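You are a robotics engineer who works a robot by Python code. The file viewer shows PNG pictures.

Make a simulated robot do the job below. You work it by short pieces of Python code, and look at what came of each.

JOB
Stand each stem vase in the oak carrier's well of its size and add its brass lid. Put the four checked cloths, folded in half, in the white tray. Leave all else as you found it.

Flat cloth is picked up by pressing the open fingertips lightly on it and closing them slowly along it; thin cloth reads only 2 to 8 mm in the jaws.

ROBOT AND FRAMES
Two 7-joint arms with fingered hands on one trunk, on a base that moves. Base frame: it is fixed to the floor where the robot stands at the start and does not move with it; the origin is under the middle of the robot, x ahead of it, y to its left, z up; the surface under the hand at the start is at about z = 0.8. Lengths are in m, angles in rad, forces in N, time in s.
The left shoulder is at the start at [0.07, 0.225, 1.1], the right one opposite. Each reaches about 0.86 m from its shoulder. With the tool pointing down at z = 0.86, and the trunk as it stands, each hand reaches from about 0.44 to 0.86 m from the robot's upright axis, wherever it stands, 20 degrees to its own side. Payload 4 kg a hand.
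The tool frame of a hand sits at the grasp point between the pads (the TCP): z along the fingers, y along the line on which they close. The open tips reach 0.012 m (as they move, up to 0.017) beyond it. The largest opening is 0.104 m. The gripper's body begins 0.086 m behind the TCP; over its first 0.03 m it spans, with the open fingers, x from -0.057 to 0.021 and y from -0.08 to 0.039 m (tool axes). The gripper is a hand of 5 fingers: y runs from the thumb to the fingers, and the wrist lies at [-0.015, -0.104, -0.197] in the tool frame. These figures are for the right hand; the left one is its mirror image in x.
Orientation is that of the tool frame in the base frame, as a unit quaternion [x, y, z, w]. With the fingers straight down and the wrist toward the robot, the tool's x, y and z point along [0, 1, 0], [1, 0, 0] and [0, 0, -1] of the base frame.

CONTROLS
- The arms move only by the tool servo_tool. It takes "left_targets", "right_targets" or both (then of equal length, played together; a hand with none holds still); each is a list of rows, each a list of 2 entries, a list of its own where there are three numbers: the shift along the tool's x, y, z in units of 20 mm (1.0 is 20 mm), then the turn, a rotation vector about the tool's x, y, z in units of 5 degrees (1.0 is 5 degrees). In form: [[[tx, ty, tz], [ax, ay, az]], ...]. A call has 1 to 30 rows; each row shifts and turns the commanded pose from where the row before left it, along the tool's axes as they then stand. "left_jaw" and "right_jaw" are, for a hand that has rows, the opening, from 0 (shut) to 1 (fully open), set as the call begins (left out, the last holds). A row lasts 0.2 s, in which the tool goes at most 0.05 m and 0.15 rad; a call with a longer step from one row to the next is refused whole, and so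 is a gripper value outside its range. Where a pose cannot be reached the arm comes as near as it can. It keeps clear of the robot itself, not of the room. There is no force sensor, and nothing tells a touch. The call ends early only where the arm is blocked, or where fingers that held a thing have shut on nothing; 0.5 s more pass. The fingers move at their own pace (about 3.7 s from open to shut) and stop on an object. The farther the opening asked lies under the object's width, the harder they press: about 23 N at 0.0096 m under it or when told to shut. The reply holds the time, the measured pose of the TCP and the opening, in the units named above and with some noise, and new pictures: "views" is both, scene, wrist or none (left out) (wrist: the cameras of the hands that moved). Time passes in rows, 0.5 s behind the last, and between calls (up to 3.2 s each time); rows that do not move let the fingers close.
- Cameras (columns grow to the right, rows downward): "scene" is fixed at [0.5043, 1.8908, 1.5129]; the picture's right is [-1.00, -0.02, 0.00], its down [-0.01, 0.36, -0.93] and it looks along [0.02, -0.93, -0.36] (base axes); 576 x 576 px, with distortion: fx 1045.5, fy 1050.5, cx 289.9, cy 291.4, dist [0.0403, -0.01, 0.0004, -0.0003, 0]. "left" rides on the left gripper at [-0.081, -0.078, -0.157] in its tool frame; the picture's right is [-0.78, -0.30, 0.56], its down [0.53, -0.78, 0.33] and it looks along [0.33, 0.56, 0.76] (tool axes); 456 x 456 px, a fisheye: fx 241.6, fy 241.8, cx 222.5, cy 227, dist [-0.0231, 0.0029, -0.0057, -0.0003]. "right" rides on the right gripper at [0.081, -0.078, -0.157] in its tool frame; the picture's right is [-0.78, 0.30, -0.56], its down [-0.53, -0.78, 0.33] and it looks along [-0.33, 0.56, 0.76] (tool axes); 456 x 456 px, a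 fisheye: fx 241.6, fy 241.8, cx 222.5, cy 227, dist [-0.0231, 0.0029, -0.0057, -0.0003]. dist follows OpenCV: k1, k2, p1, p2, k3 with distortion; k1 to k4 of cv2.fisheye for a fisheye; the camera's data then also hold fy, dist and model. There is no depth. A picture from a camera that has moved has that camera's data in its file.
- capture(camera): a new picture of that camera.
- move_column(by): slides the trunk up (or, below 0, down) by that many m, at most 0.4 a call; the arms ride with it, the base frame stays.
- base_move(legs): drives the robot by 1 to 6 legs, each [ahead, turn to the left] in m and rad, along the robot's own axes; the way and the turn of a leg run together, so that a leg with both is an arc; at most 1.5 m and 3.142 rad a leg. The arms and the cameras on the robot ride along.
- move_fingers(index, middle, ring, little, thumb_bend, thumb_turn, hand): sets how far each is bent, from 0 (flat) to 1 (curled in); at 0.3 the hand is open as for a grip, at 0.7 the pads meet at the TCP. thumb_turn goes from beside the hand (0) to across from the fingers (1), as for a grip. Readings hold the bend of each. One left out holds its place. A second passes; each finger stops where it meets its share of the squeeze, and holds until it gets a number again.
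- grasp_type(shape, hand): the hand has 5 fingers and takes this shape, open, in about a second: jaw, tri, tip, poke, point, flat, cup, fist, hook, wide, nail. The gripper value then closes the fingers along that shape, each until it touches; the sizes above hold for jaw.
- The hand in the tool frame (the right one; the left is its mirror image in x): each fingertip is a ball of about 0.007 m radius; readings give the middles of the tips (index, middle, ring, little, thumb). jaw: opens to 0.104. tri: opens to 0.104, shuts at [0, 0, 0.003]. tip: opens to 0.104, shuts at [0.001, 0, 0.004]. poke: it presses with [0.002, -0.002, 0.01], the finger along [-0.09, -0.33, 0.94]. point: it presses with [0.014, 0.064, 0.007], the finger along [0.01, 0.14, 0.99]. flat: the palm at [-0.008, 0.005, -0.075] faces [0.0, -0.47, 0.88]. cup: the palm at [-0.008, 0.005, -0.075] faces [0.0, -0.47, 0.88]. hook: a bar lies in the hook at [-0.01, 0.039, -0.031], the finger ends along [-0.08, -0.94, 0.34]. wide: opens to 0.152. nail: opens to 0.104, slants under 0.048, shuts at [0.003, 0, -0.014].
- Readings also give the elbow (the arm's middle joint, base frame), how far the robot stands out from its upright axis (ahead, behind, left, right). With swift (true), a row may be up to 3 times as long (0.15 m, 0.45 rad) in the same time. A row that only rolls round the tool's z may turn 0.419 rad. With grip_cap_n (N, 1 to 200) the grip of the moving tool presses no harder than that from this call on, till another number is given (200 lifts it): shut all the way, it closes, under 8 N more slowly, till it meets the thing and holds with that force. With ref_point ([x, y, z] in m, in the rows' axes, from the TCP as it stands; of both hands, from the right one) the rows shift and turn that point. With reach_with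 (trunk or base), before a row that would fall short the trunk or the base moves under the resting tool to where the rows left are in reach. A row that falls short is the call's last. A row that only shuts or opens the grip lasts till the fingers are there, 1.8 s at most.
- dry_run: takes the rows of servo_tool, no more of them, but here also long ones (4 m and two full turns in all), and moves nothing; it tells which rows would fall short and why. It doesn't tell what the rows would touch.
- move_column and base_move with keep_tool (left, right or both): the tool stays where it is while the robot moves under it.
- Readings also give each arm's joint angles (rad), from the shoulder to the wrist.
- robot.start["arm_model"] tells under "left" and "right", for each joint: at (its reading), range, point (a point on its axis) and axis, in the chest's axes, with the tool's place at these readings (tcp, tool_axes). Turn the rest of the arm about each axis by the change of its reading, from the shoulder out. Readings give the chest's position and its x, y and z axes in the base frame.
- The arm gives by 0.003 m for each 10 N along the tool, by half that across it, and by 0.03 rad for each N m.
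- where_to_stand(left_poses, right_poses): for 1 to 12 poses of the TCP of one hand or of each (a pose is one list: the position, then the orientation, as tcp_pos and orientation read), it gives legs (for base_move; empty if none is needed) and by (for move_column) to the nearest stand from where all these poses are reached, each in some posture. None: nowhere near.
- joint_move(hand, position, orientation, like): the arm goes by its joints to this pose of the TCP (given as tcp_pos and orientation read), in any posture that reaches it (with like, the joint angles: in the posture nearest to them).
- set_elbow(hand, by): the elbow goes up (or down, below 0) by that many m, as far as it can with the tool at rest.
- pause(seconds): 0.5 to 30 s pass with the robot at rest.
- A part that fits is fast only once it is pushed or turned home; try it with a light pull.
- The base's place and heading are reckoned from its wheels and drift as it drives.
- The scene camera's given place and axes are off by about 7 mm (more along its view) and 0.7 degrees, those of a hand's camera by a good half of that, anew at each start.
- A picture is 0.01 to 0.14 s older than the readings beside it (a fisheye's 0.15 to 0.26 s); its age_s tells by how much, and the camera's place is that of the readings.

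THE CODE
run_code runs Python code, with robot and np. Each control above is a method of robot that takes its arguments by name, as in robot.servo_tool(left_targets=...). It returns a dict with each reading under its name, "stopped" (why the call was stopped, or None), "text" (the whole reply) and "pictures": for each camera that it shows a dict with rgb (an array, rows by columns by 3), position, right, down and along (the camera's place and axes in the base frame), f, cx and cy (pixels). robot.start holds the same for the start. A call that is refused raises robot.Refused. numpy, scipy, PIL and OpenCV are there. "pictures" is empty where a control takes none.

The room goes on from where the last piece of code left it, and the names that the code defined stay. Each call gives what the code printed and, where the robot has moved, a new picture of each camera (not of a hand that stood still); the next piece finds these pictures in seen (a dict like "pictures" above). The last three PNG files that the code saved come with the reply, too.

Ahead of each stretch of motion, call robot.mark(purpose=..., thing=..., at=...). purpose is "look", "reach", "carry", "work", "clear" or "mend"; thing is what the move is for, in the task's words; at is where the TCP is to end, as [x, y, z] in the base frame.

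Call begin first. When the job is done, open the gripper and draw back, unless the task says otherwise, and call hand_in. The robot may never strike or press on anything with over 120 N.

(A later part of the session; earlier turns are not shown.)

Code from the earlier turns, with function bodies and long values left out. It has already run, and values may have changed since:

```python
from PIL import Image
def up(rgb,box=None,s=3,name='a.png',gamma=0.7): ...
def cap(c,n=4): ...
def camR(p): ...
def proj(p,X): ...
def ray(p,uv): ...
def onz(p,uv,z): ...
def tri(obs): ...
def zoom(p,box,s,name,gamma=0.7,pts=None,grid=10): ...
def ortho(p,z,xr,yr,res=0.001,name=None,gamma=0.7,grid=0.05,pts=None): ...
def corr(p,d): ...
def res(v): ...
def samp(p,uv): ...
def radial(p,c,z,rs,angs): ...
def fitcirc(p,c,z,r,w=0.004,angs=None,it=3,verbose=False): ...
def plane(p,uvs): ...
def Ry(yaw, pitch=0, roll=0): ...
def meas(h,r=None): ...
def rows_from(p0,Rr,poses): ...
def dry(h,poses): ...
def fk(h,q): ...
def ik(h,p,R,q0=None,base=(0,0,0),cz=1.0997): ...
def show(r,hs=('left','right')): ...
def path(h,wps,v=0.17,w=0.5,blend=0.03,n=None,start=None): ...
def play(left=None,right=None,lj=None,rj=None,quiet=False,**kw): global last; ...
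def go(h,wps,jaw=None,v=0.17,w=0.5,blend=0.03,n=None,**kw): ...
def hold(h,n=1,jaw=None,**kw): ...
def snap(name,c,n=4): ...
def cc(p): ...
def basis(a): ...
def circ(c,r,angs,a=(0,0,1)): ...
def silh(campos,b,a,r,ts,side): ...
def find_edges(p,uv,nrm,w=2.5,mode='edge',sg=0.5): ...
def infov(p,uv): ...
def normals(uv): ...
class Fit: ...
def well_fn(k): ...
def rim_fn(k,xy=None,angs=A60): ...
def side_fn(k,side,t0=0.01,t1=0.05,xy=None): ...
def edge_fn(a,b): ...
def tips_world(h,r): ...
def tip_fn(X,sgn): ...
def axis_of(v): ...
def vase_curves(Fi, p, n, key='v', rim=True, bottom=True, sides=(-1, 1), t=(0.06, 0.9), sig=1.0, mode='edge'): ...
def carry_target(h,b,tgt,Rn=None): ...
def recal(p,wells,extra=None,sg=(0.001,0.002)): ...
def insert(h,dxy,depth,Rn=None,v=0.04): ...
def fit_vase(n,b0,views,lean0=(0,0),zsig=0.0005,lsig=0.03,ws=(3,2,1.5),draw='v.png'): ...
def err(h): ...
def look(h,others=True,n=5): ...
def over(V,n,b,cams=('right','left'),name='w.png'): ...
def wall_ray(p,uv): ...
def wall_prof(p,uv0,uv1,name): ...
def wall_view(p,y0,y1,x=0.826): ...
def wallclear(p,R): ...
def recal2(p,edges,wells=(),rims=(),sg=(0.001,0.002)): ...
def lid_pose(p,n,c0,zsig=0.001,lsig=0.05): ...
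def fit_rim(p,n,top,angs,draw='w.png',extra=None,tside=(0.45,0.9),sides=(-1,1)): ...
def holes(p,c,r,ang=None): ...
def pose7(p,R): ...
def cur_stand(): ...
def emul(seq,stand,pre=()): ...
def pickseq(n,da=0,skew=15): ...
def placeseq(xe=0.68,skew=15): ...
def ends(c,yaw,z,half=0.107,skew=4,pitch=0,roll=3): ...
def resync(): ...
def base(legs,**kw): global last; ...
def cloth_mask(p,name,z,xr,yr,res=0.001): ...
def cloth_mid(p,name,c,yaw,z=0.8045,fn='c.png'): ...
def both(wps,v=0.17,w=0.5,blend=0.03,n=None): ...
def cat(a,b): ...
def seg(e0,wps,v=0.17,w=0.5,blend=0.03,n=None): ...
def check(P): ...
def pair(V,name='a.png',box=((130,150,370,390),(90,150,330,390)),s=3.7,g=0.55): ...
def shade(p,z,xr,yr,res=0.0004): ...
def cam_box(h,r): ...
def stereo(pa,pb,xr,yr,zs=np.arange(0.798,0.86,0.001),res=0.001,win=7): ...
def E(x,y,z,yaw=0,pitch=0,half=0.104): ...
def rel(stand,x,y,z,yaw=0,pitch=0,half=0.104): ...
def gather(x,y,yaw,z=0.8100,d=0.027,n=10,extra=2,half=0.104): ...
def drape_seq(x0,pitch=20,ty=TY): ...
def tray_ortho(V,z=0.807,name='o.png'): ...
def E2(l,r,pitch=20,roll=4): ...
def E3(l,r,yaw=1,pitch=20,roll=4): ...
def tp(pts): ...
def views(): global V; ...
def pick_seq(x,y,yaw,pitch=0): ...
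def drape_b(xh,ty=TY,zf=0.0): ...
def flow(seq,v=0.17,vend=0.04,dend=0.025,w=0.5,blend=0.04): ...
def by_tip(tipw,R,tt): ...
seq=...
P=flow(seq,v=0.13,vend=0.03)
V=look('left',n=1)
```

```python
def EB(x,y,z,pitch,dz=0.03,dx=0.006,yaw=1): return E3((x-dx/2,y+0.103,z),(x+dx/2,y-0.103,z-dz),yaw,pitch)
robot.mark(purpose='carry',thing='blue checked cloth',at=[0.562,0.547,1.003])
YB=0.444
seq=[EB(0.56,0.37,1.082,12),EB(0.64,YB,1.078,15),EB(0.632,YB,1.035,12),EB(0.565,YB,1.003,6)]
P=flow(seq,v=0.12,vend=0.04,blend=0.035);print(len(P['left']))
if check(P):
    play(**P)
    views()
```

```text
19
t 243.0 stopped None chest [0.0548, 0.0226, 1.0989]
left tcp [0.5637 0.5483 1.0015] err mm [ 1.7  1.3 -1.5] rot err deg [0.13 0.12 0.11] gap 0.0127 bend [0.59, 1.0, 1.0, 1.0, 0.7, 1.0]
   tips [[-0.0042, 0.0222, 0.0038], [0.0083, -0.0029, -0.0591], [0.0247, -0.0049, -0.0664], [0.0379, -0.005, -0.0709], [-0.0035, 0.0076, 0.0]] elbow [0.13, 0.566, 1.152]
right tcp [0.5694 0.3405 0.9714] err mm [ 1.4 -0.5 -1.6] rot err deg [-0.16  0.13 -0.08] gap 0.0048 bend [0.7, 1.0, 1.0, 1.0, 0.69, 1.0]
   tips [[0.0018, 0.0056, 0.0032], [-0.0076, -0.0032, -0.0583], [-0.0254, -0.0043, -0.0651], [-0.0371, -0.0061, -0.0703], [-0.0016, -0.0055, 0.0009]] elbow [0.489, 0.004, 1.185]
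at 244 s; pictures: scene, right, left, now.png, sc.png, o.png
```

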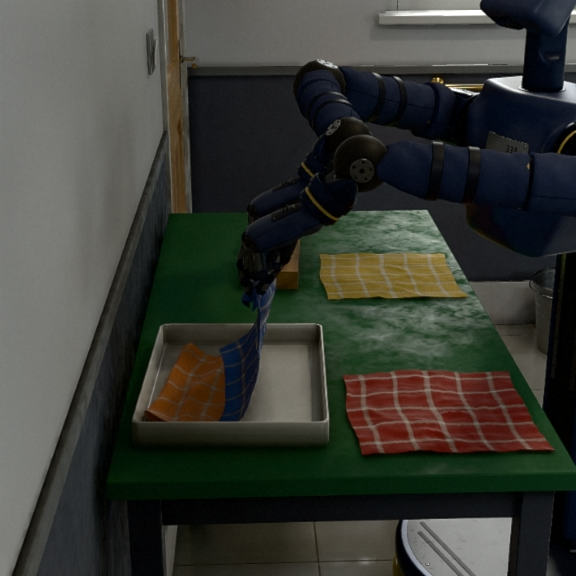

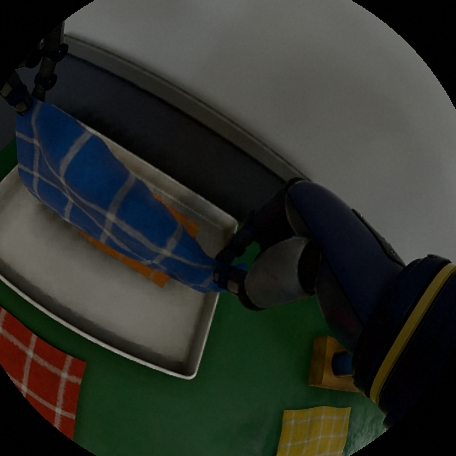

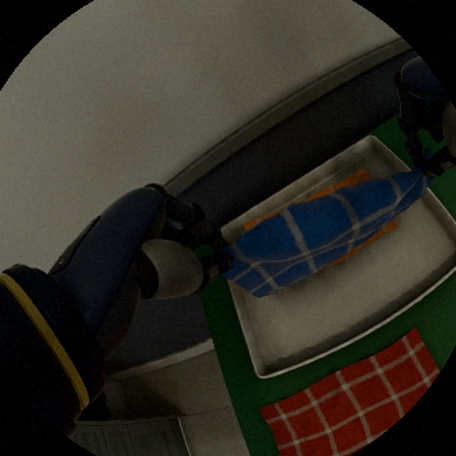

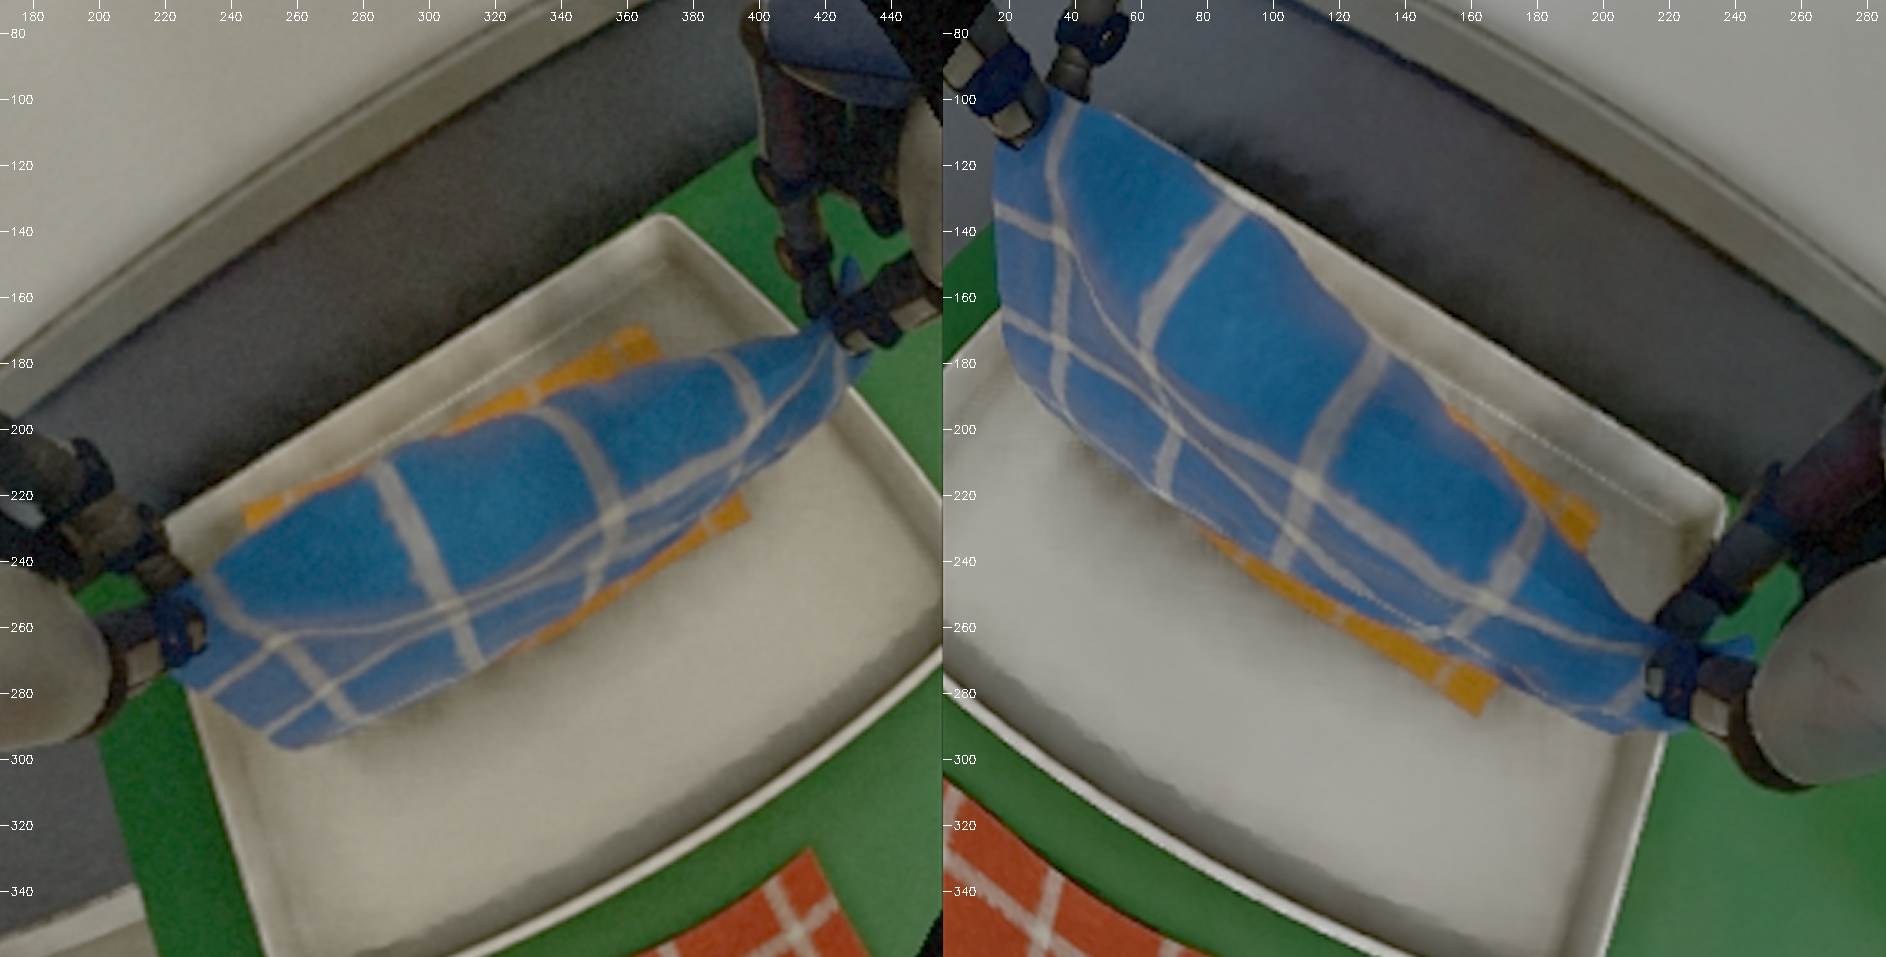

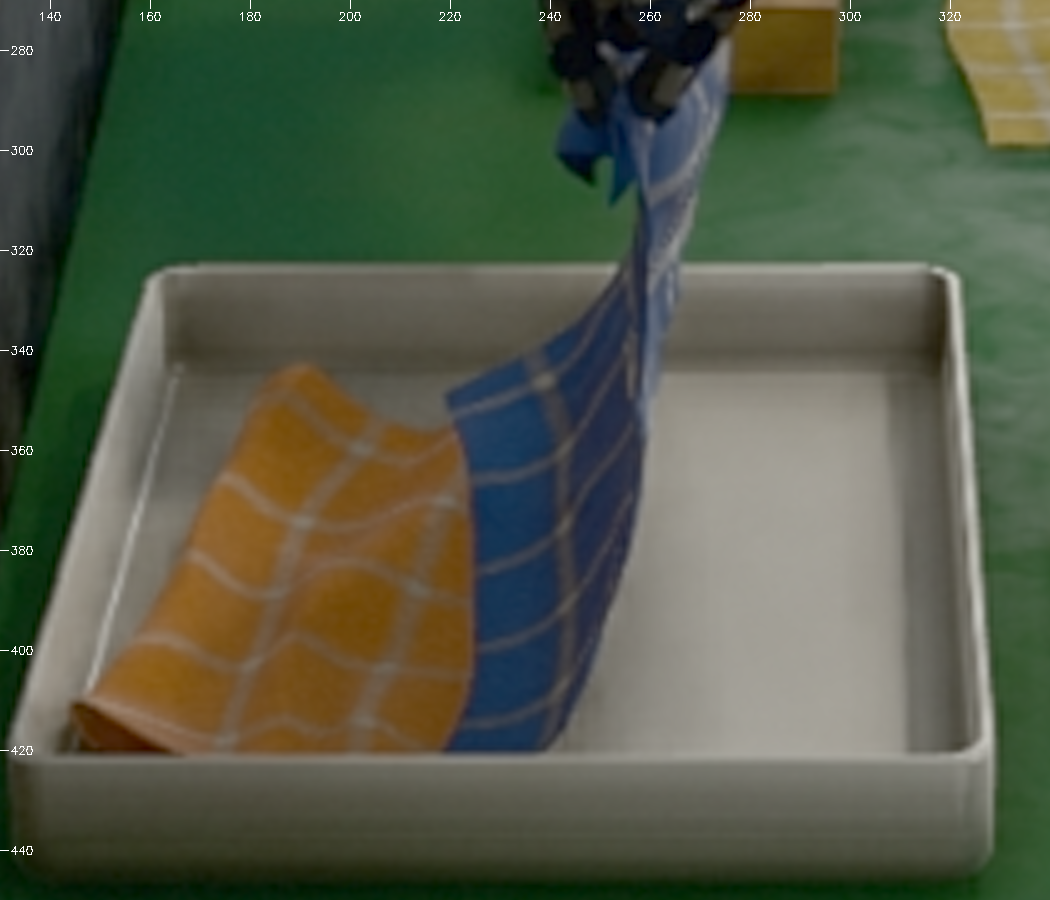

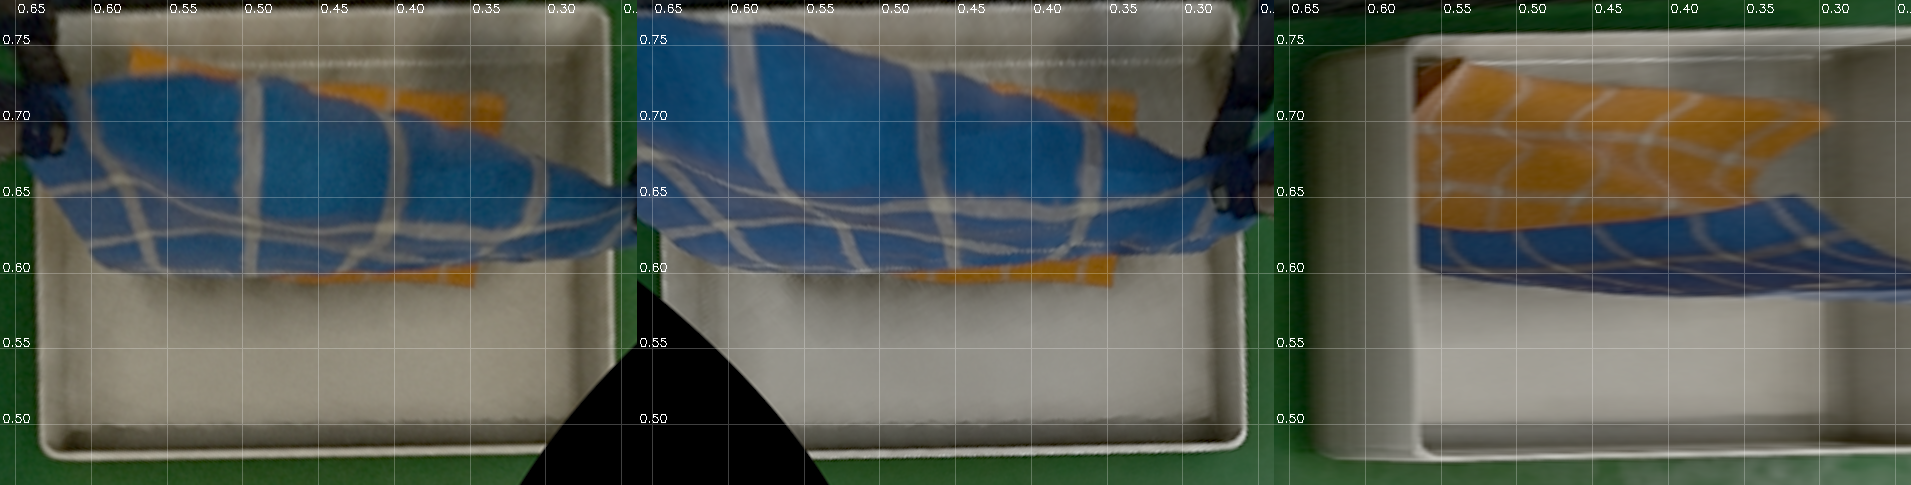

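```python
robot.mark(purpose='work',thing='blue checked cloth',at=[0.585,0.547,0.897])
def EP(l,r,pl,pr,yaw=1): return {'left':(np.array(l,float),Ry(yaw,pl,-4)),'right':(np.array(r,float),Ry(yaw,pr,4))}
seq=[EP((0.538,0.547,0.994),(0.530,0.341,0.966),5,6),EP((0.53,0.547,0.935),(0.532,0.341,0.91),3,10),EP((0.578,0.547,0.897),(0.582,0.341,0.888),0,15)]
P=flow(seq,v=0.09,vend=0.03,blend=0.02);print(len(P['left']))
if check(P):
    play(**P)
    views()
```

```text
10
t 246.0 stopped None chest [0.0545, 0.0225, 1.1042]
left tcp [0.579  0.5479 0.896 ] err mm [ 1.   0.9 -1. ] rot err deg [-0.13 -0.21  0.06] gap 0.0127 bend [0.59, 1.0, 1.0, 1.0, 0.7, 1.0]
   tips [[-0.0039, 0.0209, 0.0045], [0.0083, -0.0029, -0.0591], [0.0247, -0.0049, -0.0664], [0.0379, -0.005, -0.0709], [-0.0035, 0.0076, 0.0]] elbow [0.164, 0.556, 1.117]
right tcp [0.5839 0.3402 0.887 ] err mm [ 1.9 -0.8 -1. ] rot err deg [-0.28  0.09 -0.09] gap 0.0048 bend [0.7, 1.0, 1.0, 1.0, 0.69, 1.0]
   tips [[0.0018, 0.0056, 0.0032], [-0.0076, -0.0032, -0.0583], [-0.0254, -0.0043, -0.0651], [-0.0371, -0.0061, -0.0703], [-0.0016, -0.0055, 0.0009]] elbow [0.498, 0.009, 1.09]
at 247 s; pictures: scene, right, left, now.png, sc.png, o.png
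```

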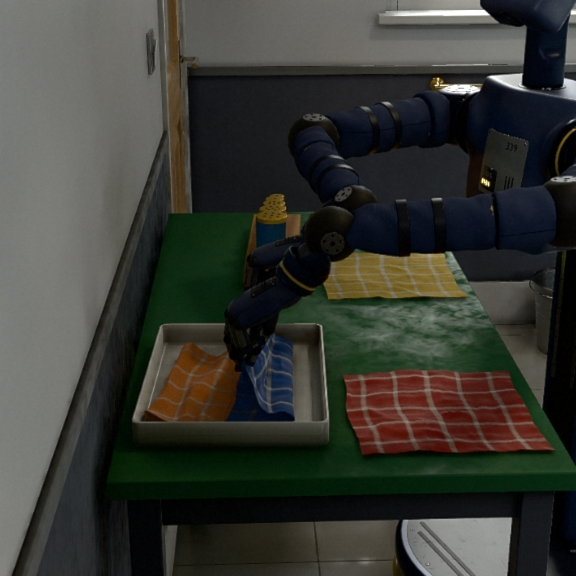

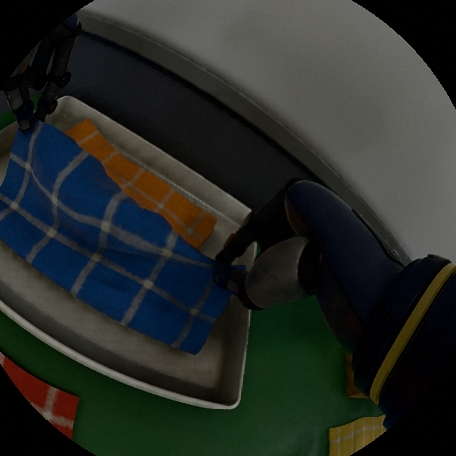

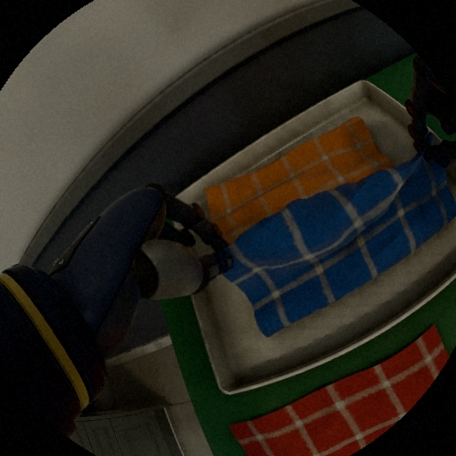

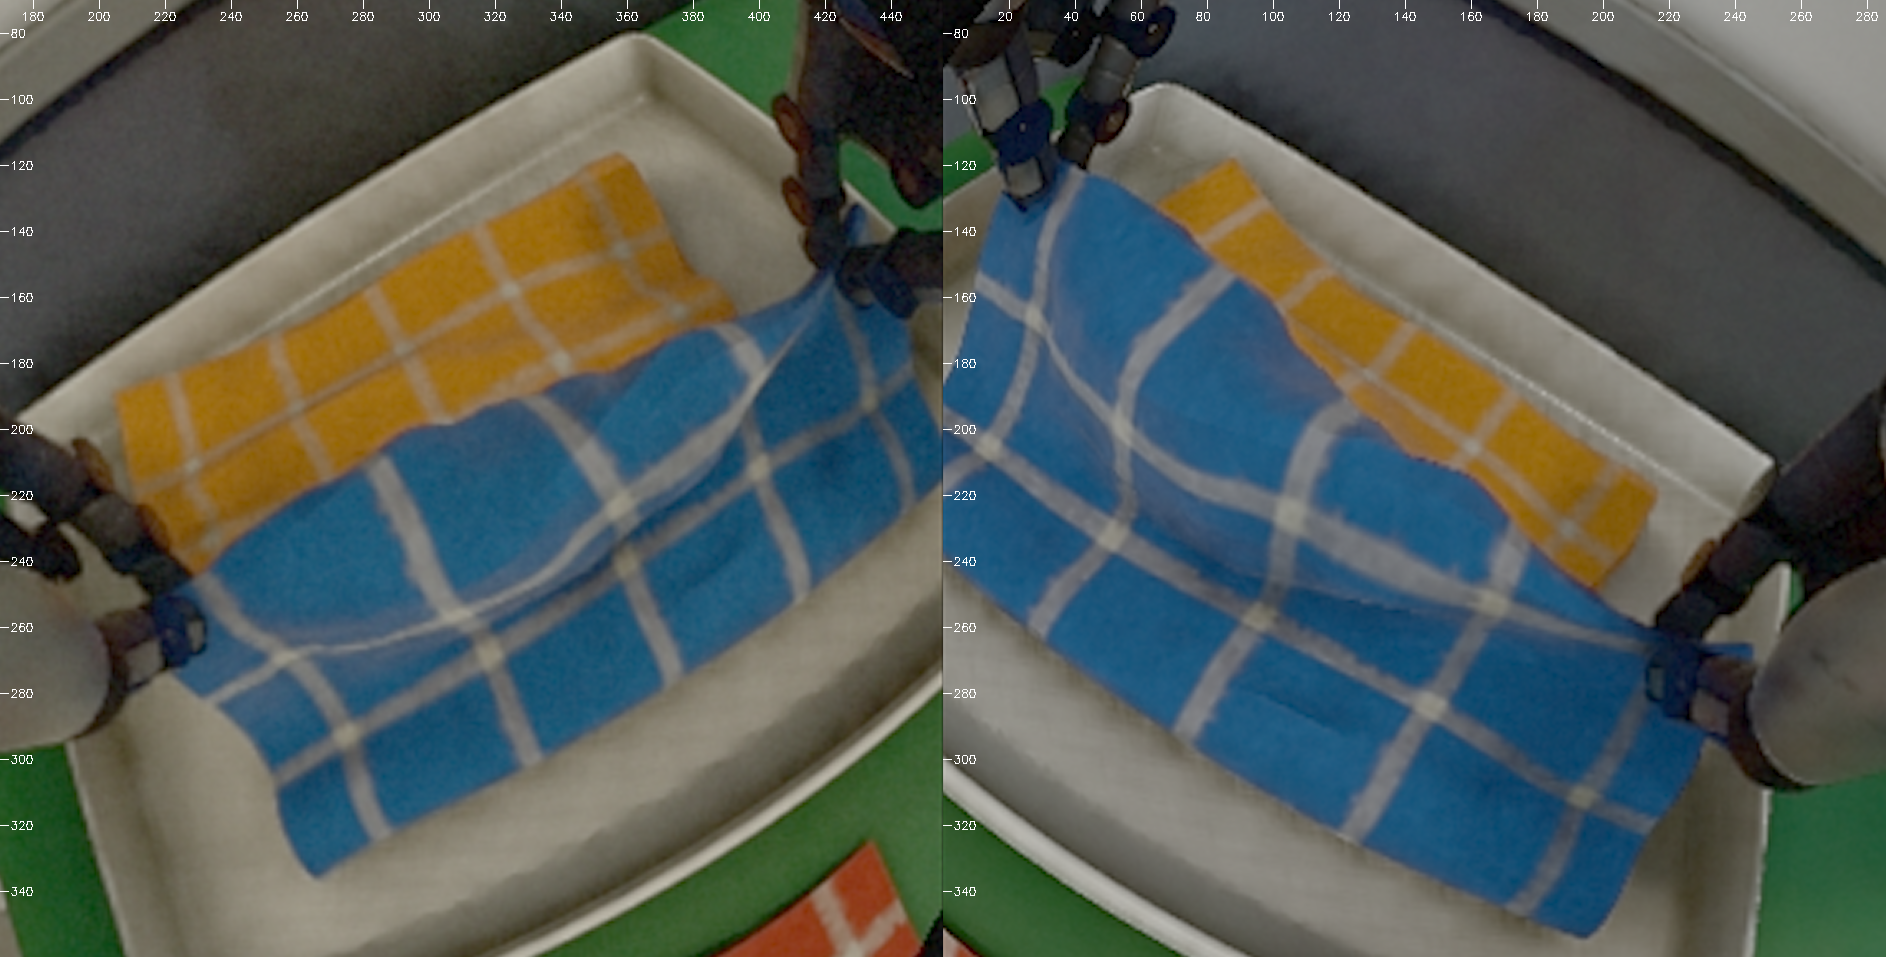

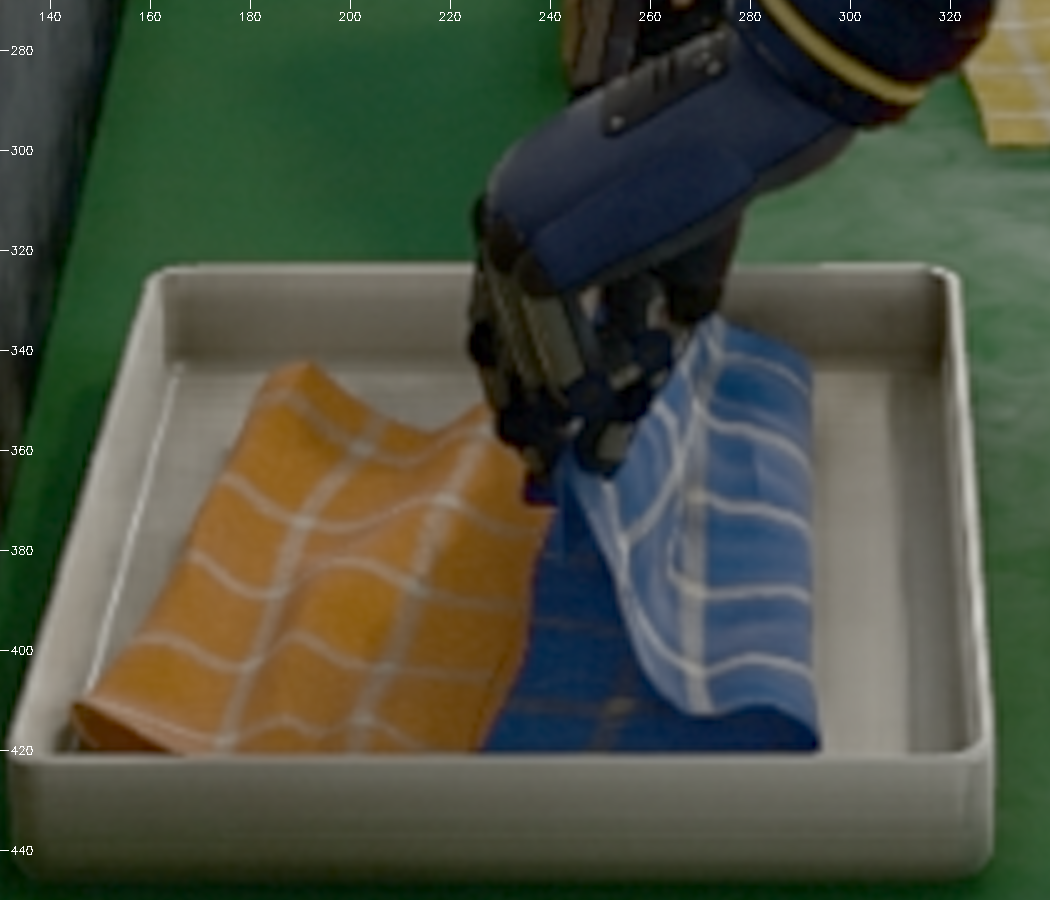

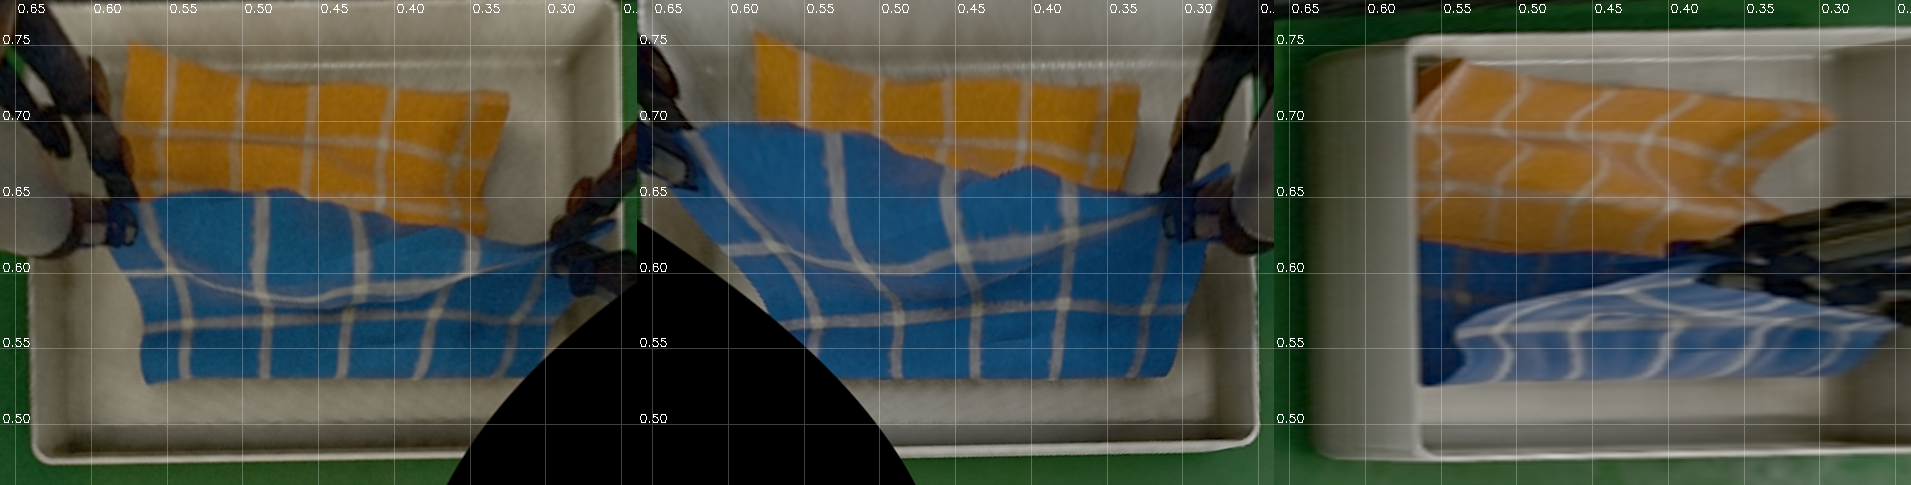

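```python
robot.mark(purpose='work',thing='blue checked cloth',at=[0.495,0.547,0.885])
seq=[EP((0.535,0.547,0.94),(0.548,0.341,0.912),3,22),EP((0.51,0.547,0.925),(0.53,0.341,0.897),3,28),EP((0.503,0.547,0.903),(0.528,0.341,0.874),3,28),EP((0.495,0.546,0.885),(0.507,0.342,0.851),3,15)]
P=flow(seq,v=0.07,vend=0.03,blend=0.012,w=0.4);print(len(P['left']))
if check(P):
    play(**P)
    views()
```

```text
11
t 249.5 stopped None chest [0.0545, 0.0228, 1.1038]
left tcp [0.4955 0.5479 0.8838] err mm [ 0.5  1.9 -1.2] rot err deg [0.07 0.45 0.15] gap 0.0127 bend [0.59, 1.0, 1.0, 1.0, 0.7, 1.0]
   tips [[-0.0038, 0.0218, 0.004], [0.0083, -0.0029, -0.0591], [0.0247, -0.0049, -0.0664], [0.0379, -0.005, -0.0709], [-0.0035, 0.0076, 0.0]] elbow [0.073, 0.583, 1.113]
right tcp [0.5086 0.3419 0.8494] err mm [ 1.6 -0.1 -1.6] rot err deg [-0.23 -0.01  0.16] gap 0.0048 bend [0.7, 1.0, 1.0, 1.0, 0.69, 1.0]
   tips [[0.0018, 0.0056, 0.0032], [-0.0076, -0.0032, -0.0583], [-0.0254, -0.0043, -0.0651], [-0.0371, -0.0061, -0.0703], [-0.0016, -0.0055, 0.0009]] elbow [0.476, 0.023, 1.018]
at 250 s; pictures: scene, right, left, now.png, sc.png, o.png
```

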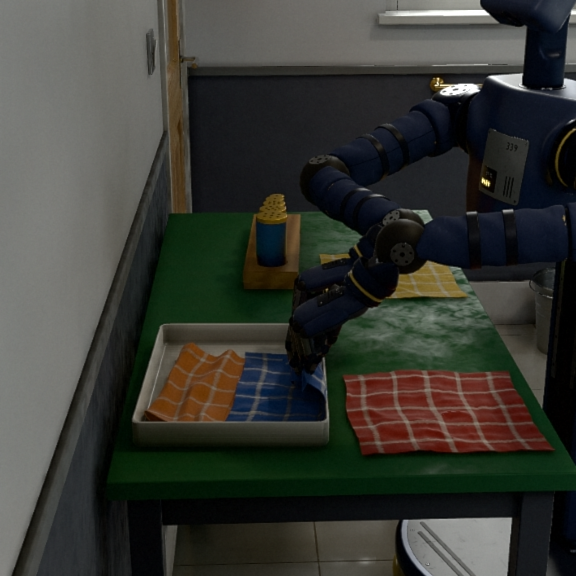

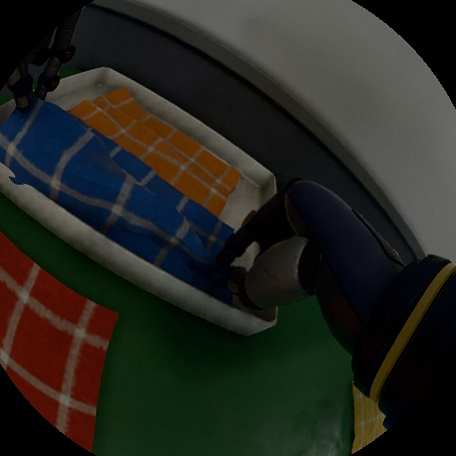

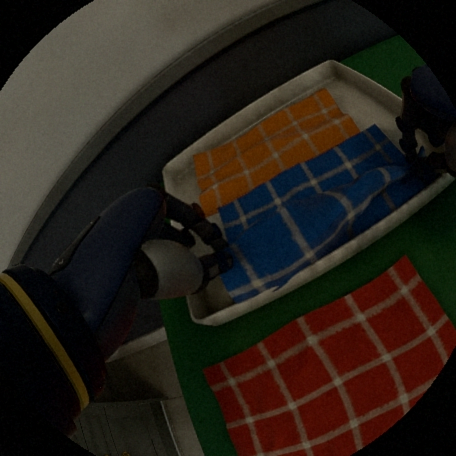

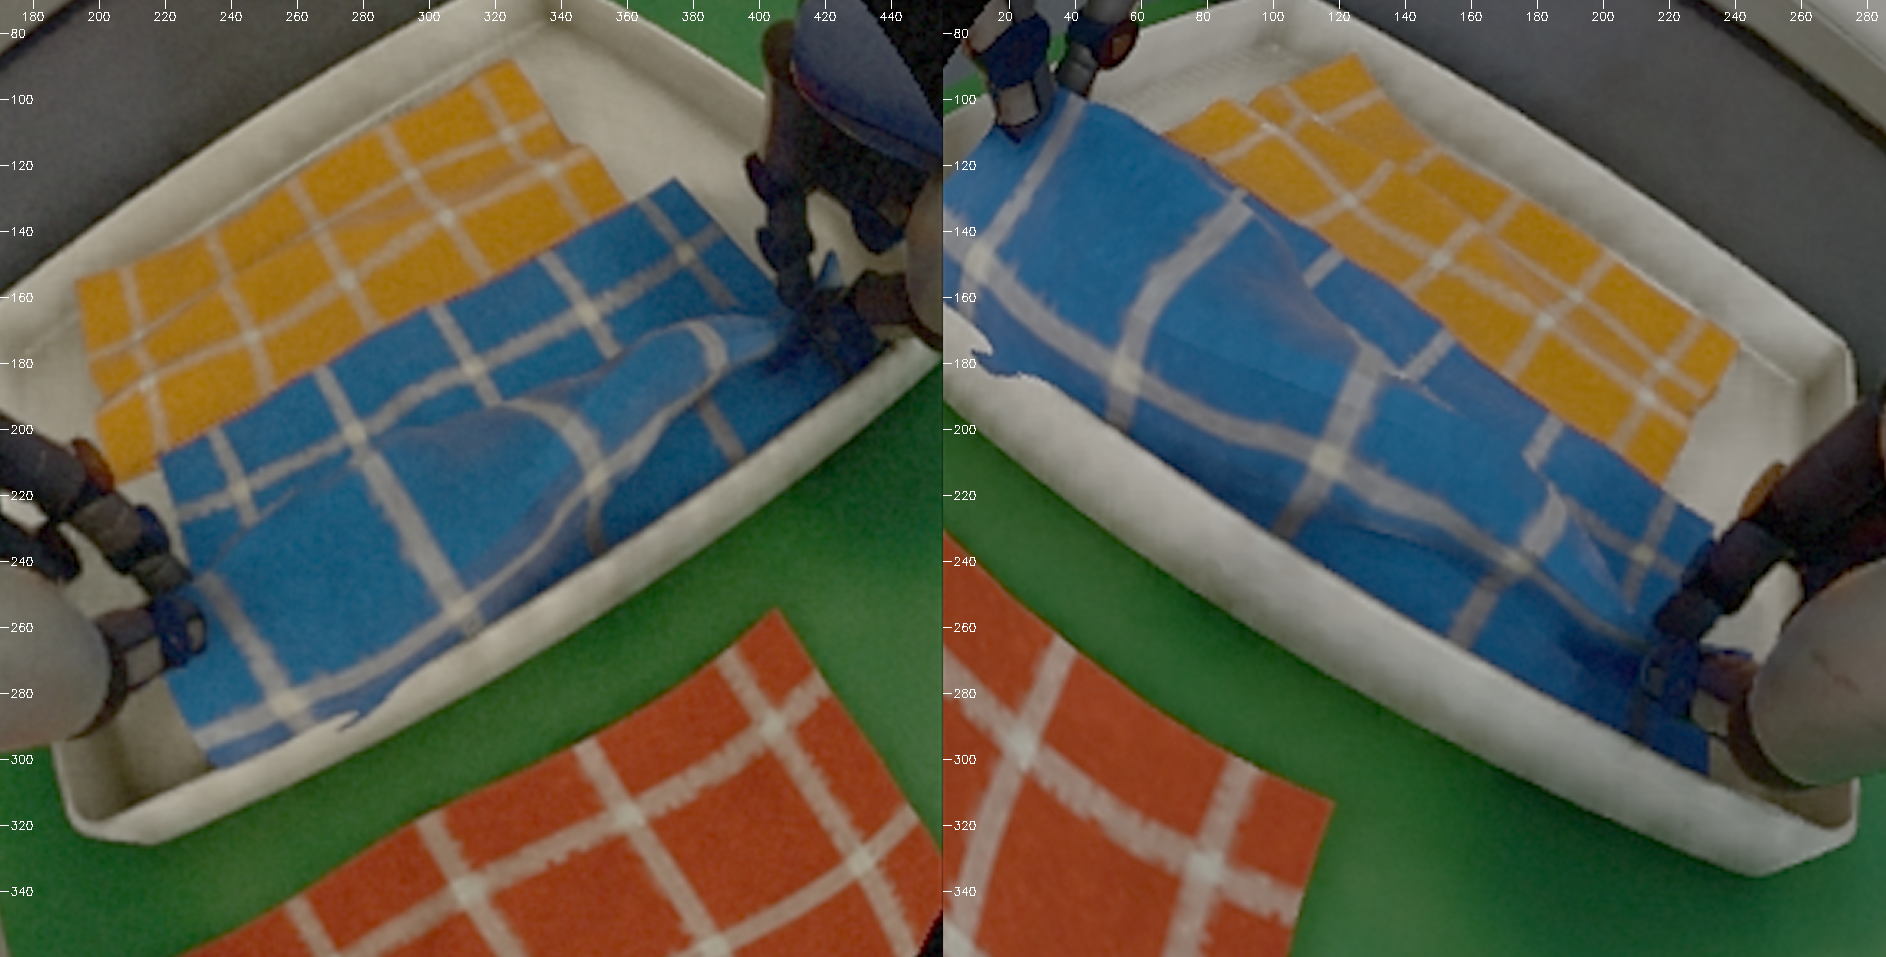

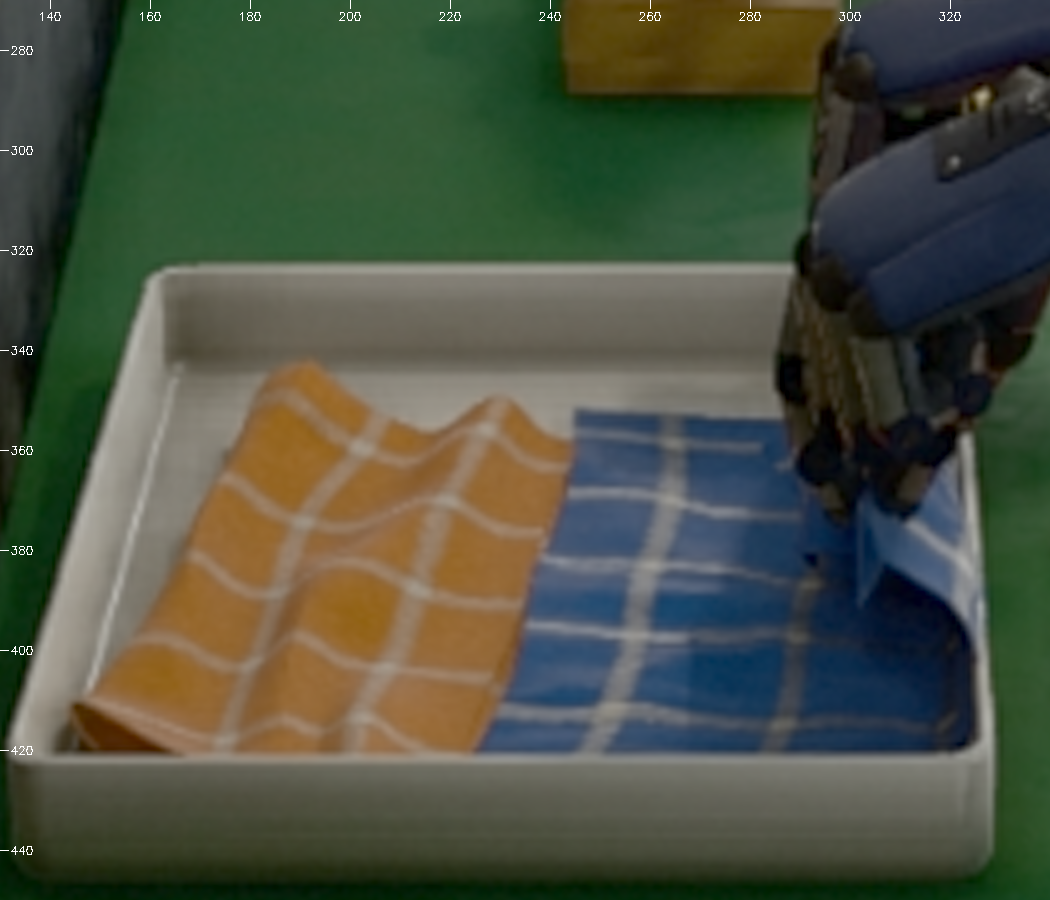

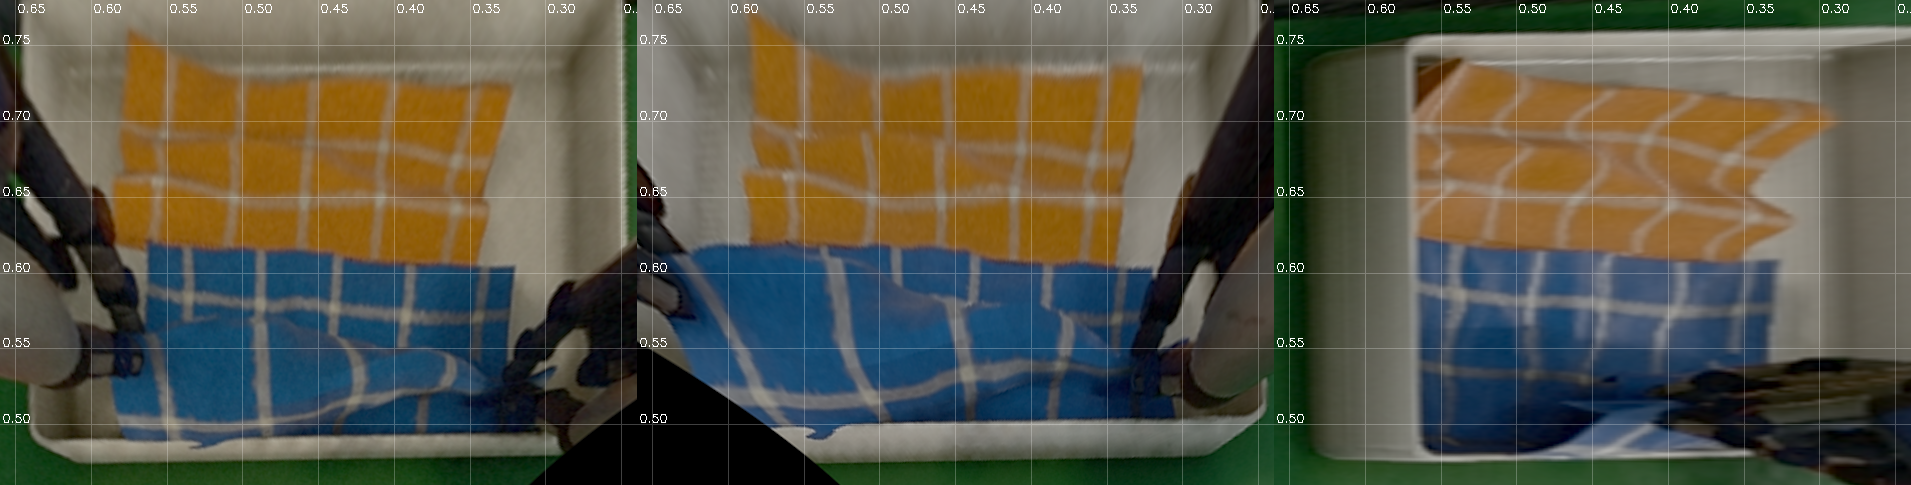

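```python
V=look('left',n=8)
Image.fromarray(np.hstack([zoom(V['left'],(330,120,450,230),8,None,0.4),zoom(V['right'],(140,170,260,280),8,None,0.4)])).save('now.png')
zoom(V['scene'],(260,335,335,420),12,'sc.png',0.4,grid=10);
```

```text
at 250 s; pictures: now.png, sc.png
```

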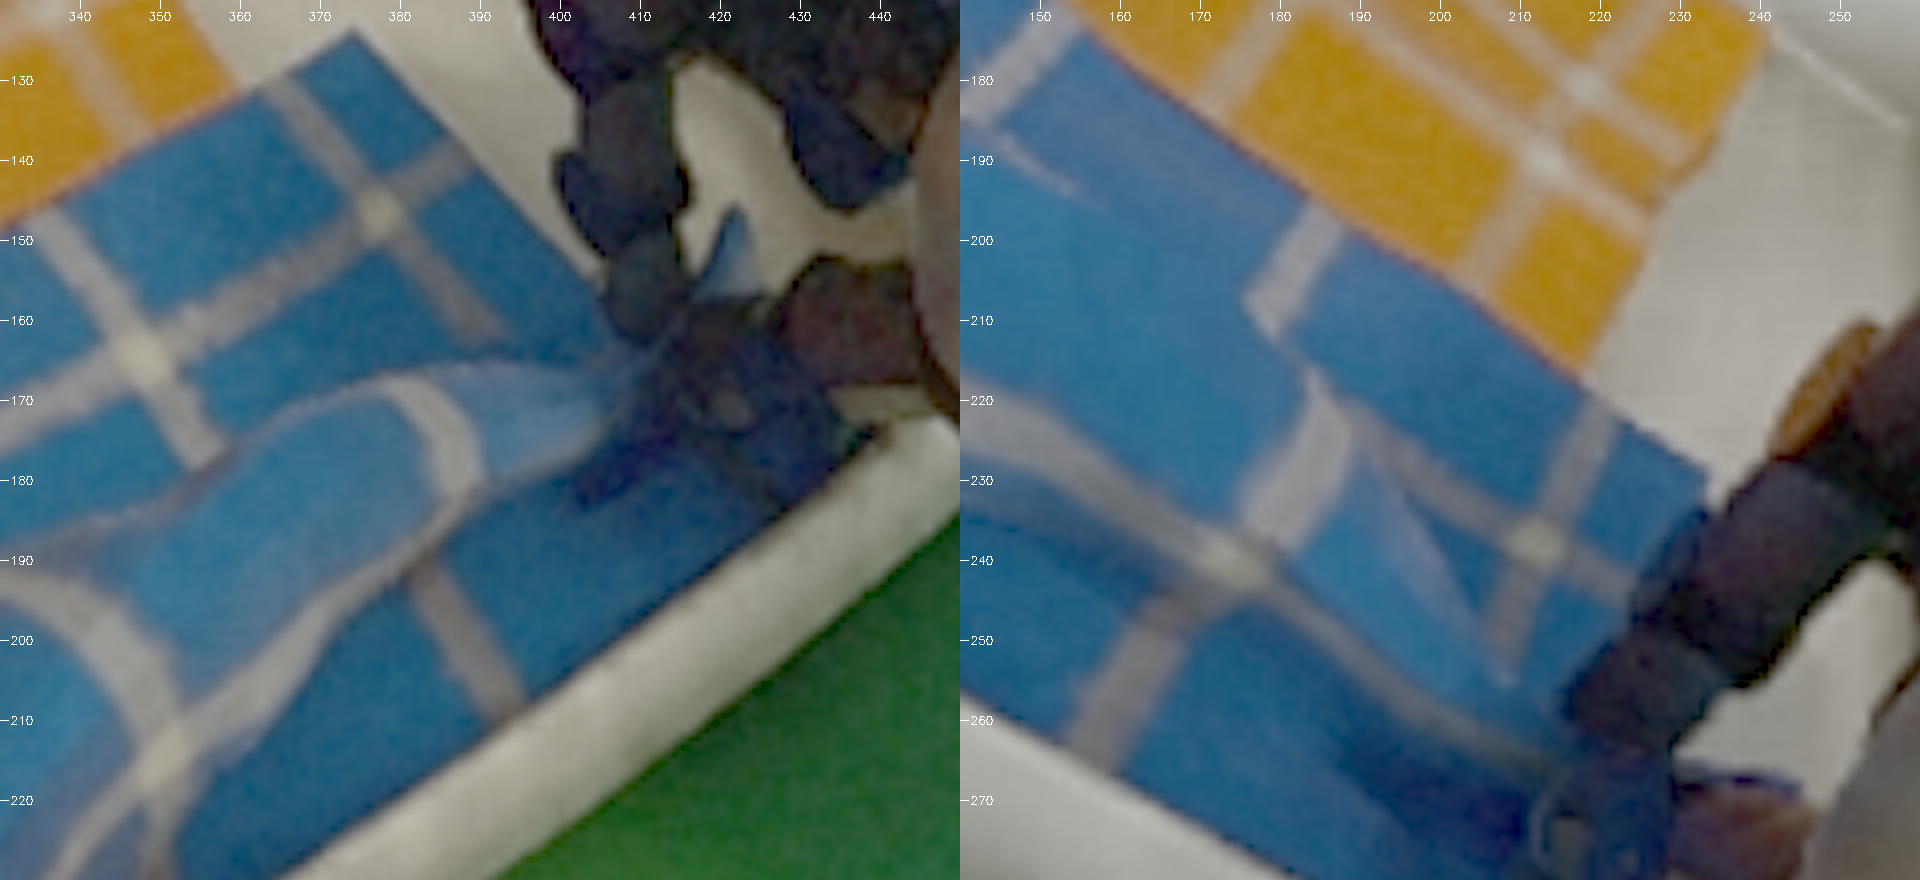

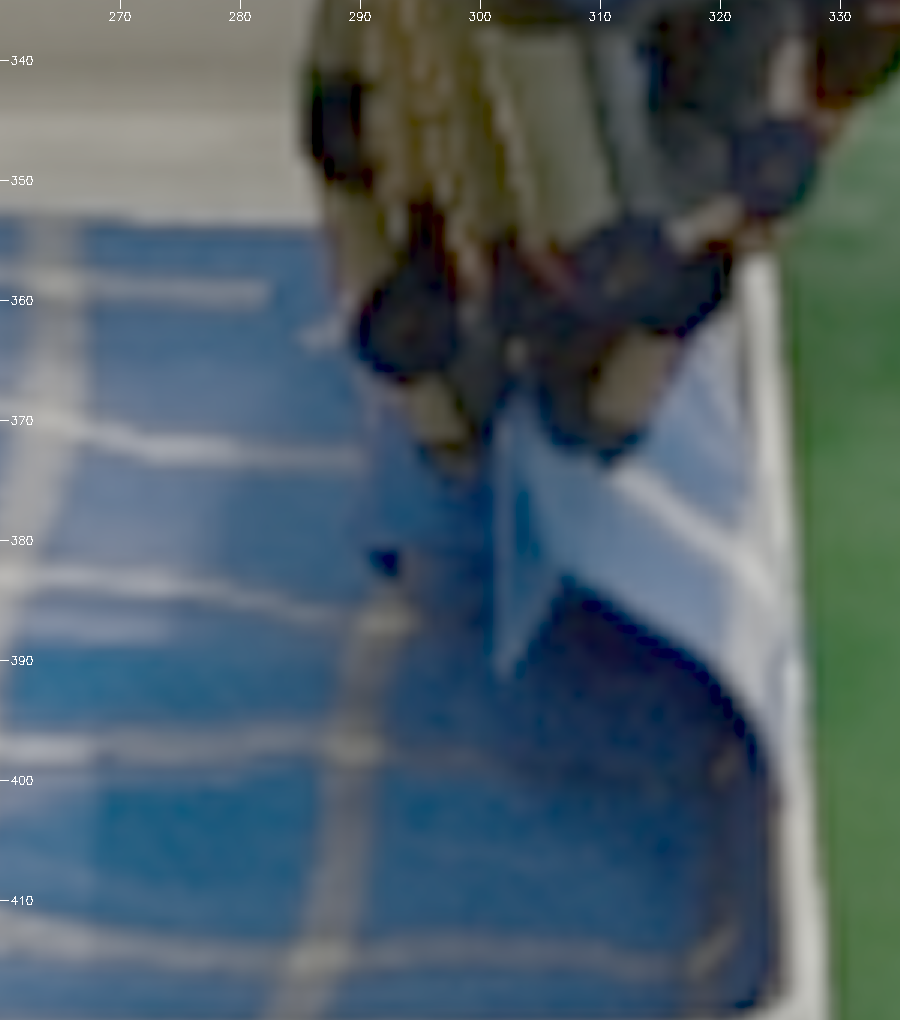

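```python
robot.mark(purpose='work',thing='blue checked cloth',at=[0.562,0.543,0.864])
seq=[EP((0.515,0.545,0.878),(0.521,0.342,0.834),2,14),EP((0.54,0.544,0.870),(0.532,0.342,0.827),0,14),EP((0.561,0.543,0.864),(0.545,0.342,0.826),-2,12)]
P=flow(seq,v=0.045,vend=0.025,blend=0.008,w=0.4);print(len(P['left']))
if check(P):
    play(**P)
    views()
```

```text
9
t 251.9 stopped None chest [0.0548, 0.0226, 1.1038]
left tcp [0.5615 0.5445 0.863 ] err mm [ 0.5  1.5 -1. ] rot err deg [0.13 0.15 0.14] gap 0.0127 bend [0.59, 1.0, 1.0, 1.0, 0.7, 1.0]
   tips [[-0.0041, 0.0213, 0.0035], [0.0083, -0.0029, -0.0591], [0.0247, -0.0049, -0.0664], [0.0379, -0.005, -0.0709], [-0.0035, 0.0076, 0.0]] elbow [0.156, 0.56, 1.108]
right tcp [0.5464 0.3422 0.8246] err mm [ 1.4  0.2 -1.4] rot err deg [ 0.06  0.19 -0.1 ] gap 0.0048 bend [0.7, 1.0, 1.0, 1.0, 0.69, 1.0]
   tips [[0.0018, 0.0056, 0.0032], [-0.0076, -0.0032, -0.0583], [-0.0254, -0.0043, -0.0651], [-0.0371, -0.0061, -0.0703], [-0.0016, -0.0055, 0.0009]] elbow [0.481, 0.01, 1.008]
at 252 s; pictures: scene, right, left, now.png, sc.png, o.png
```

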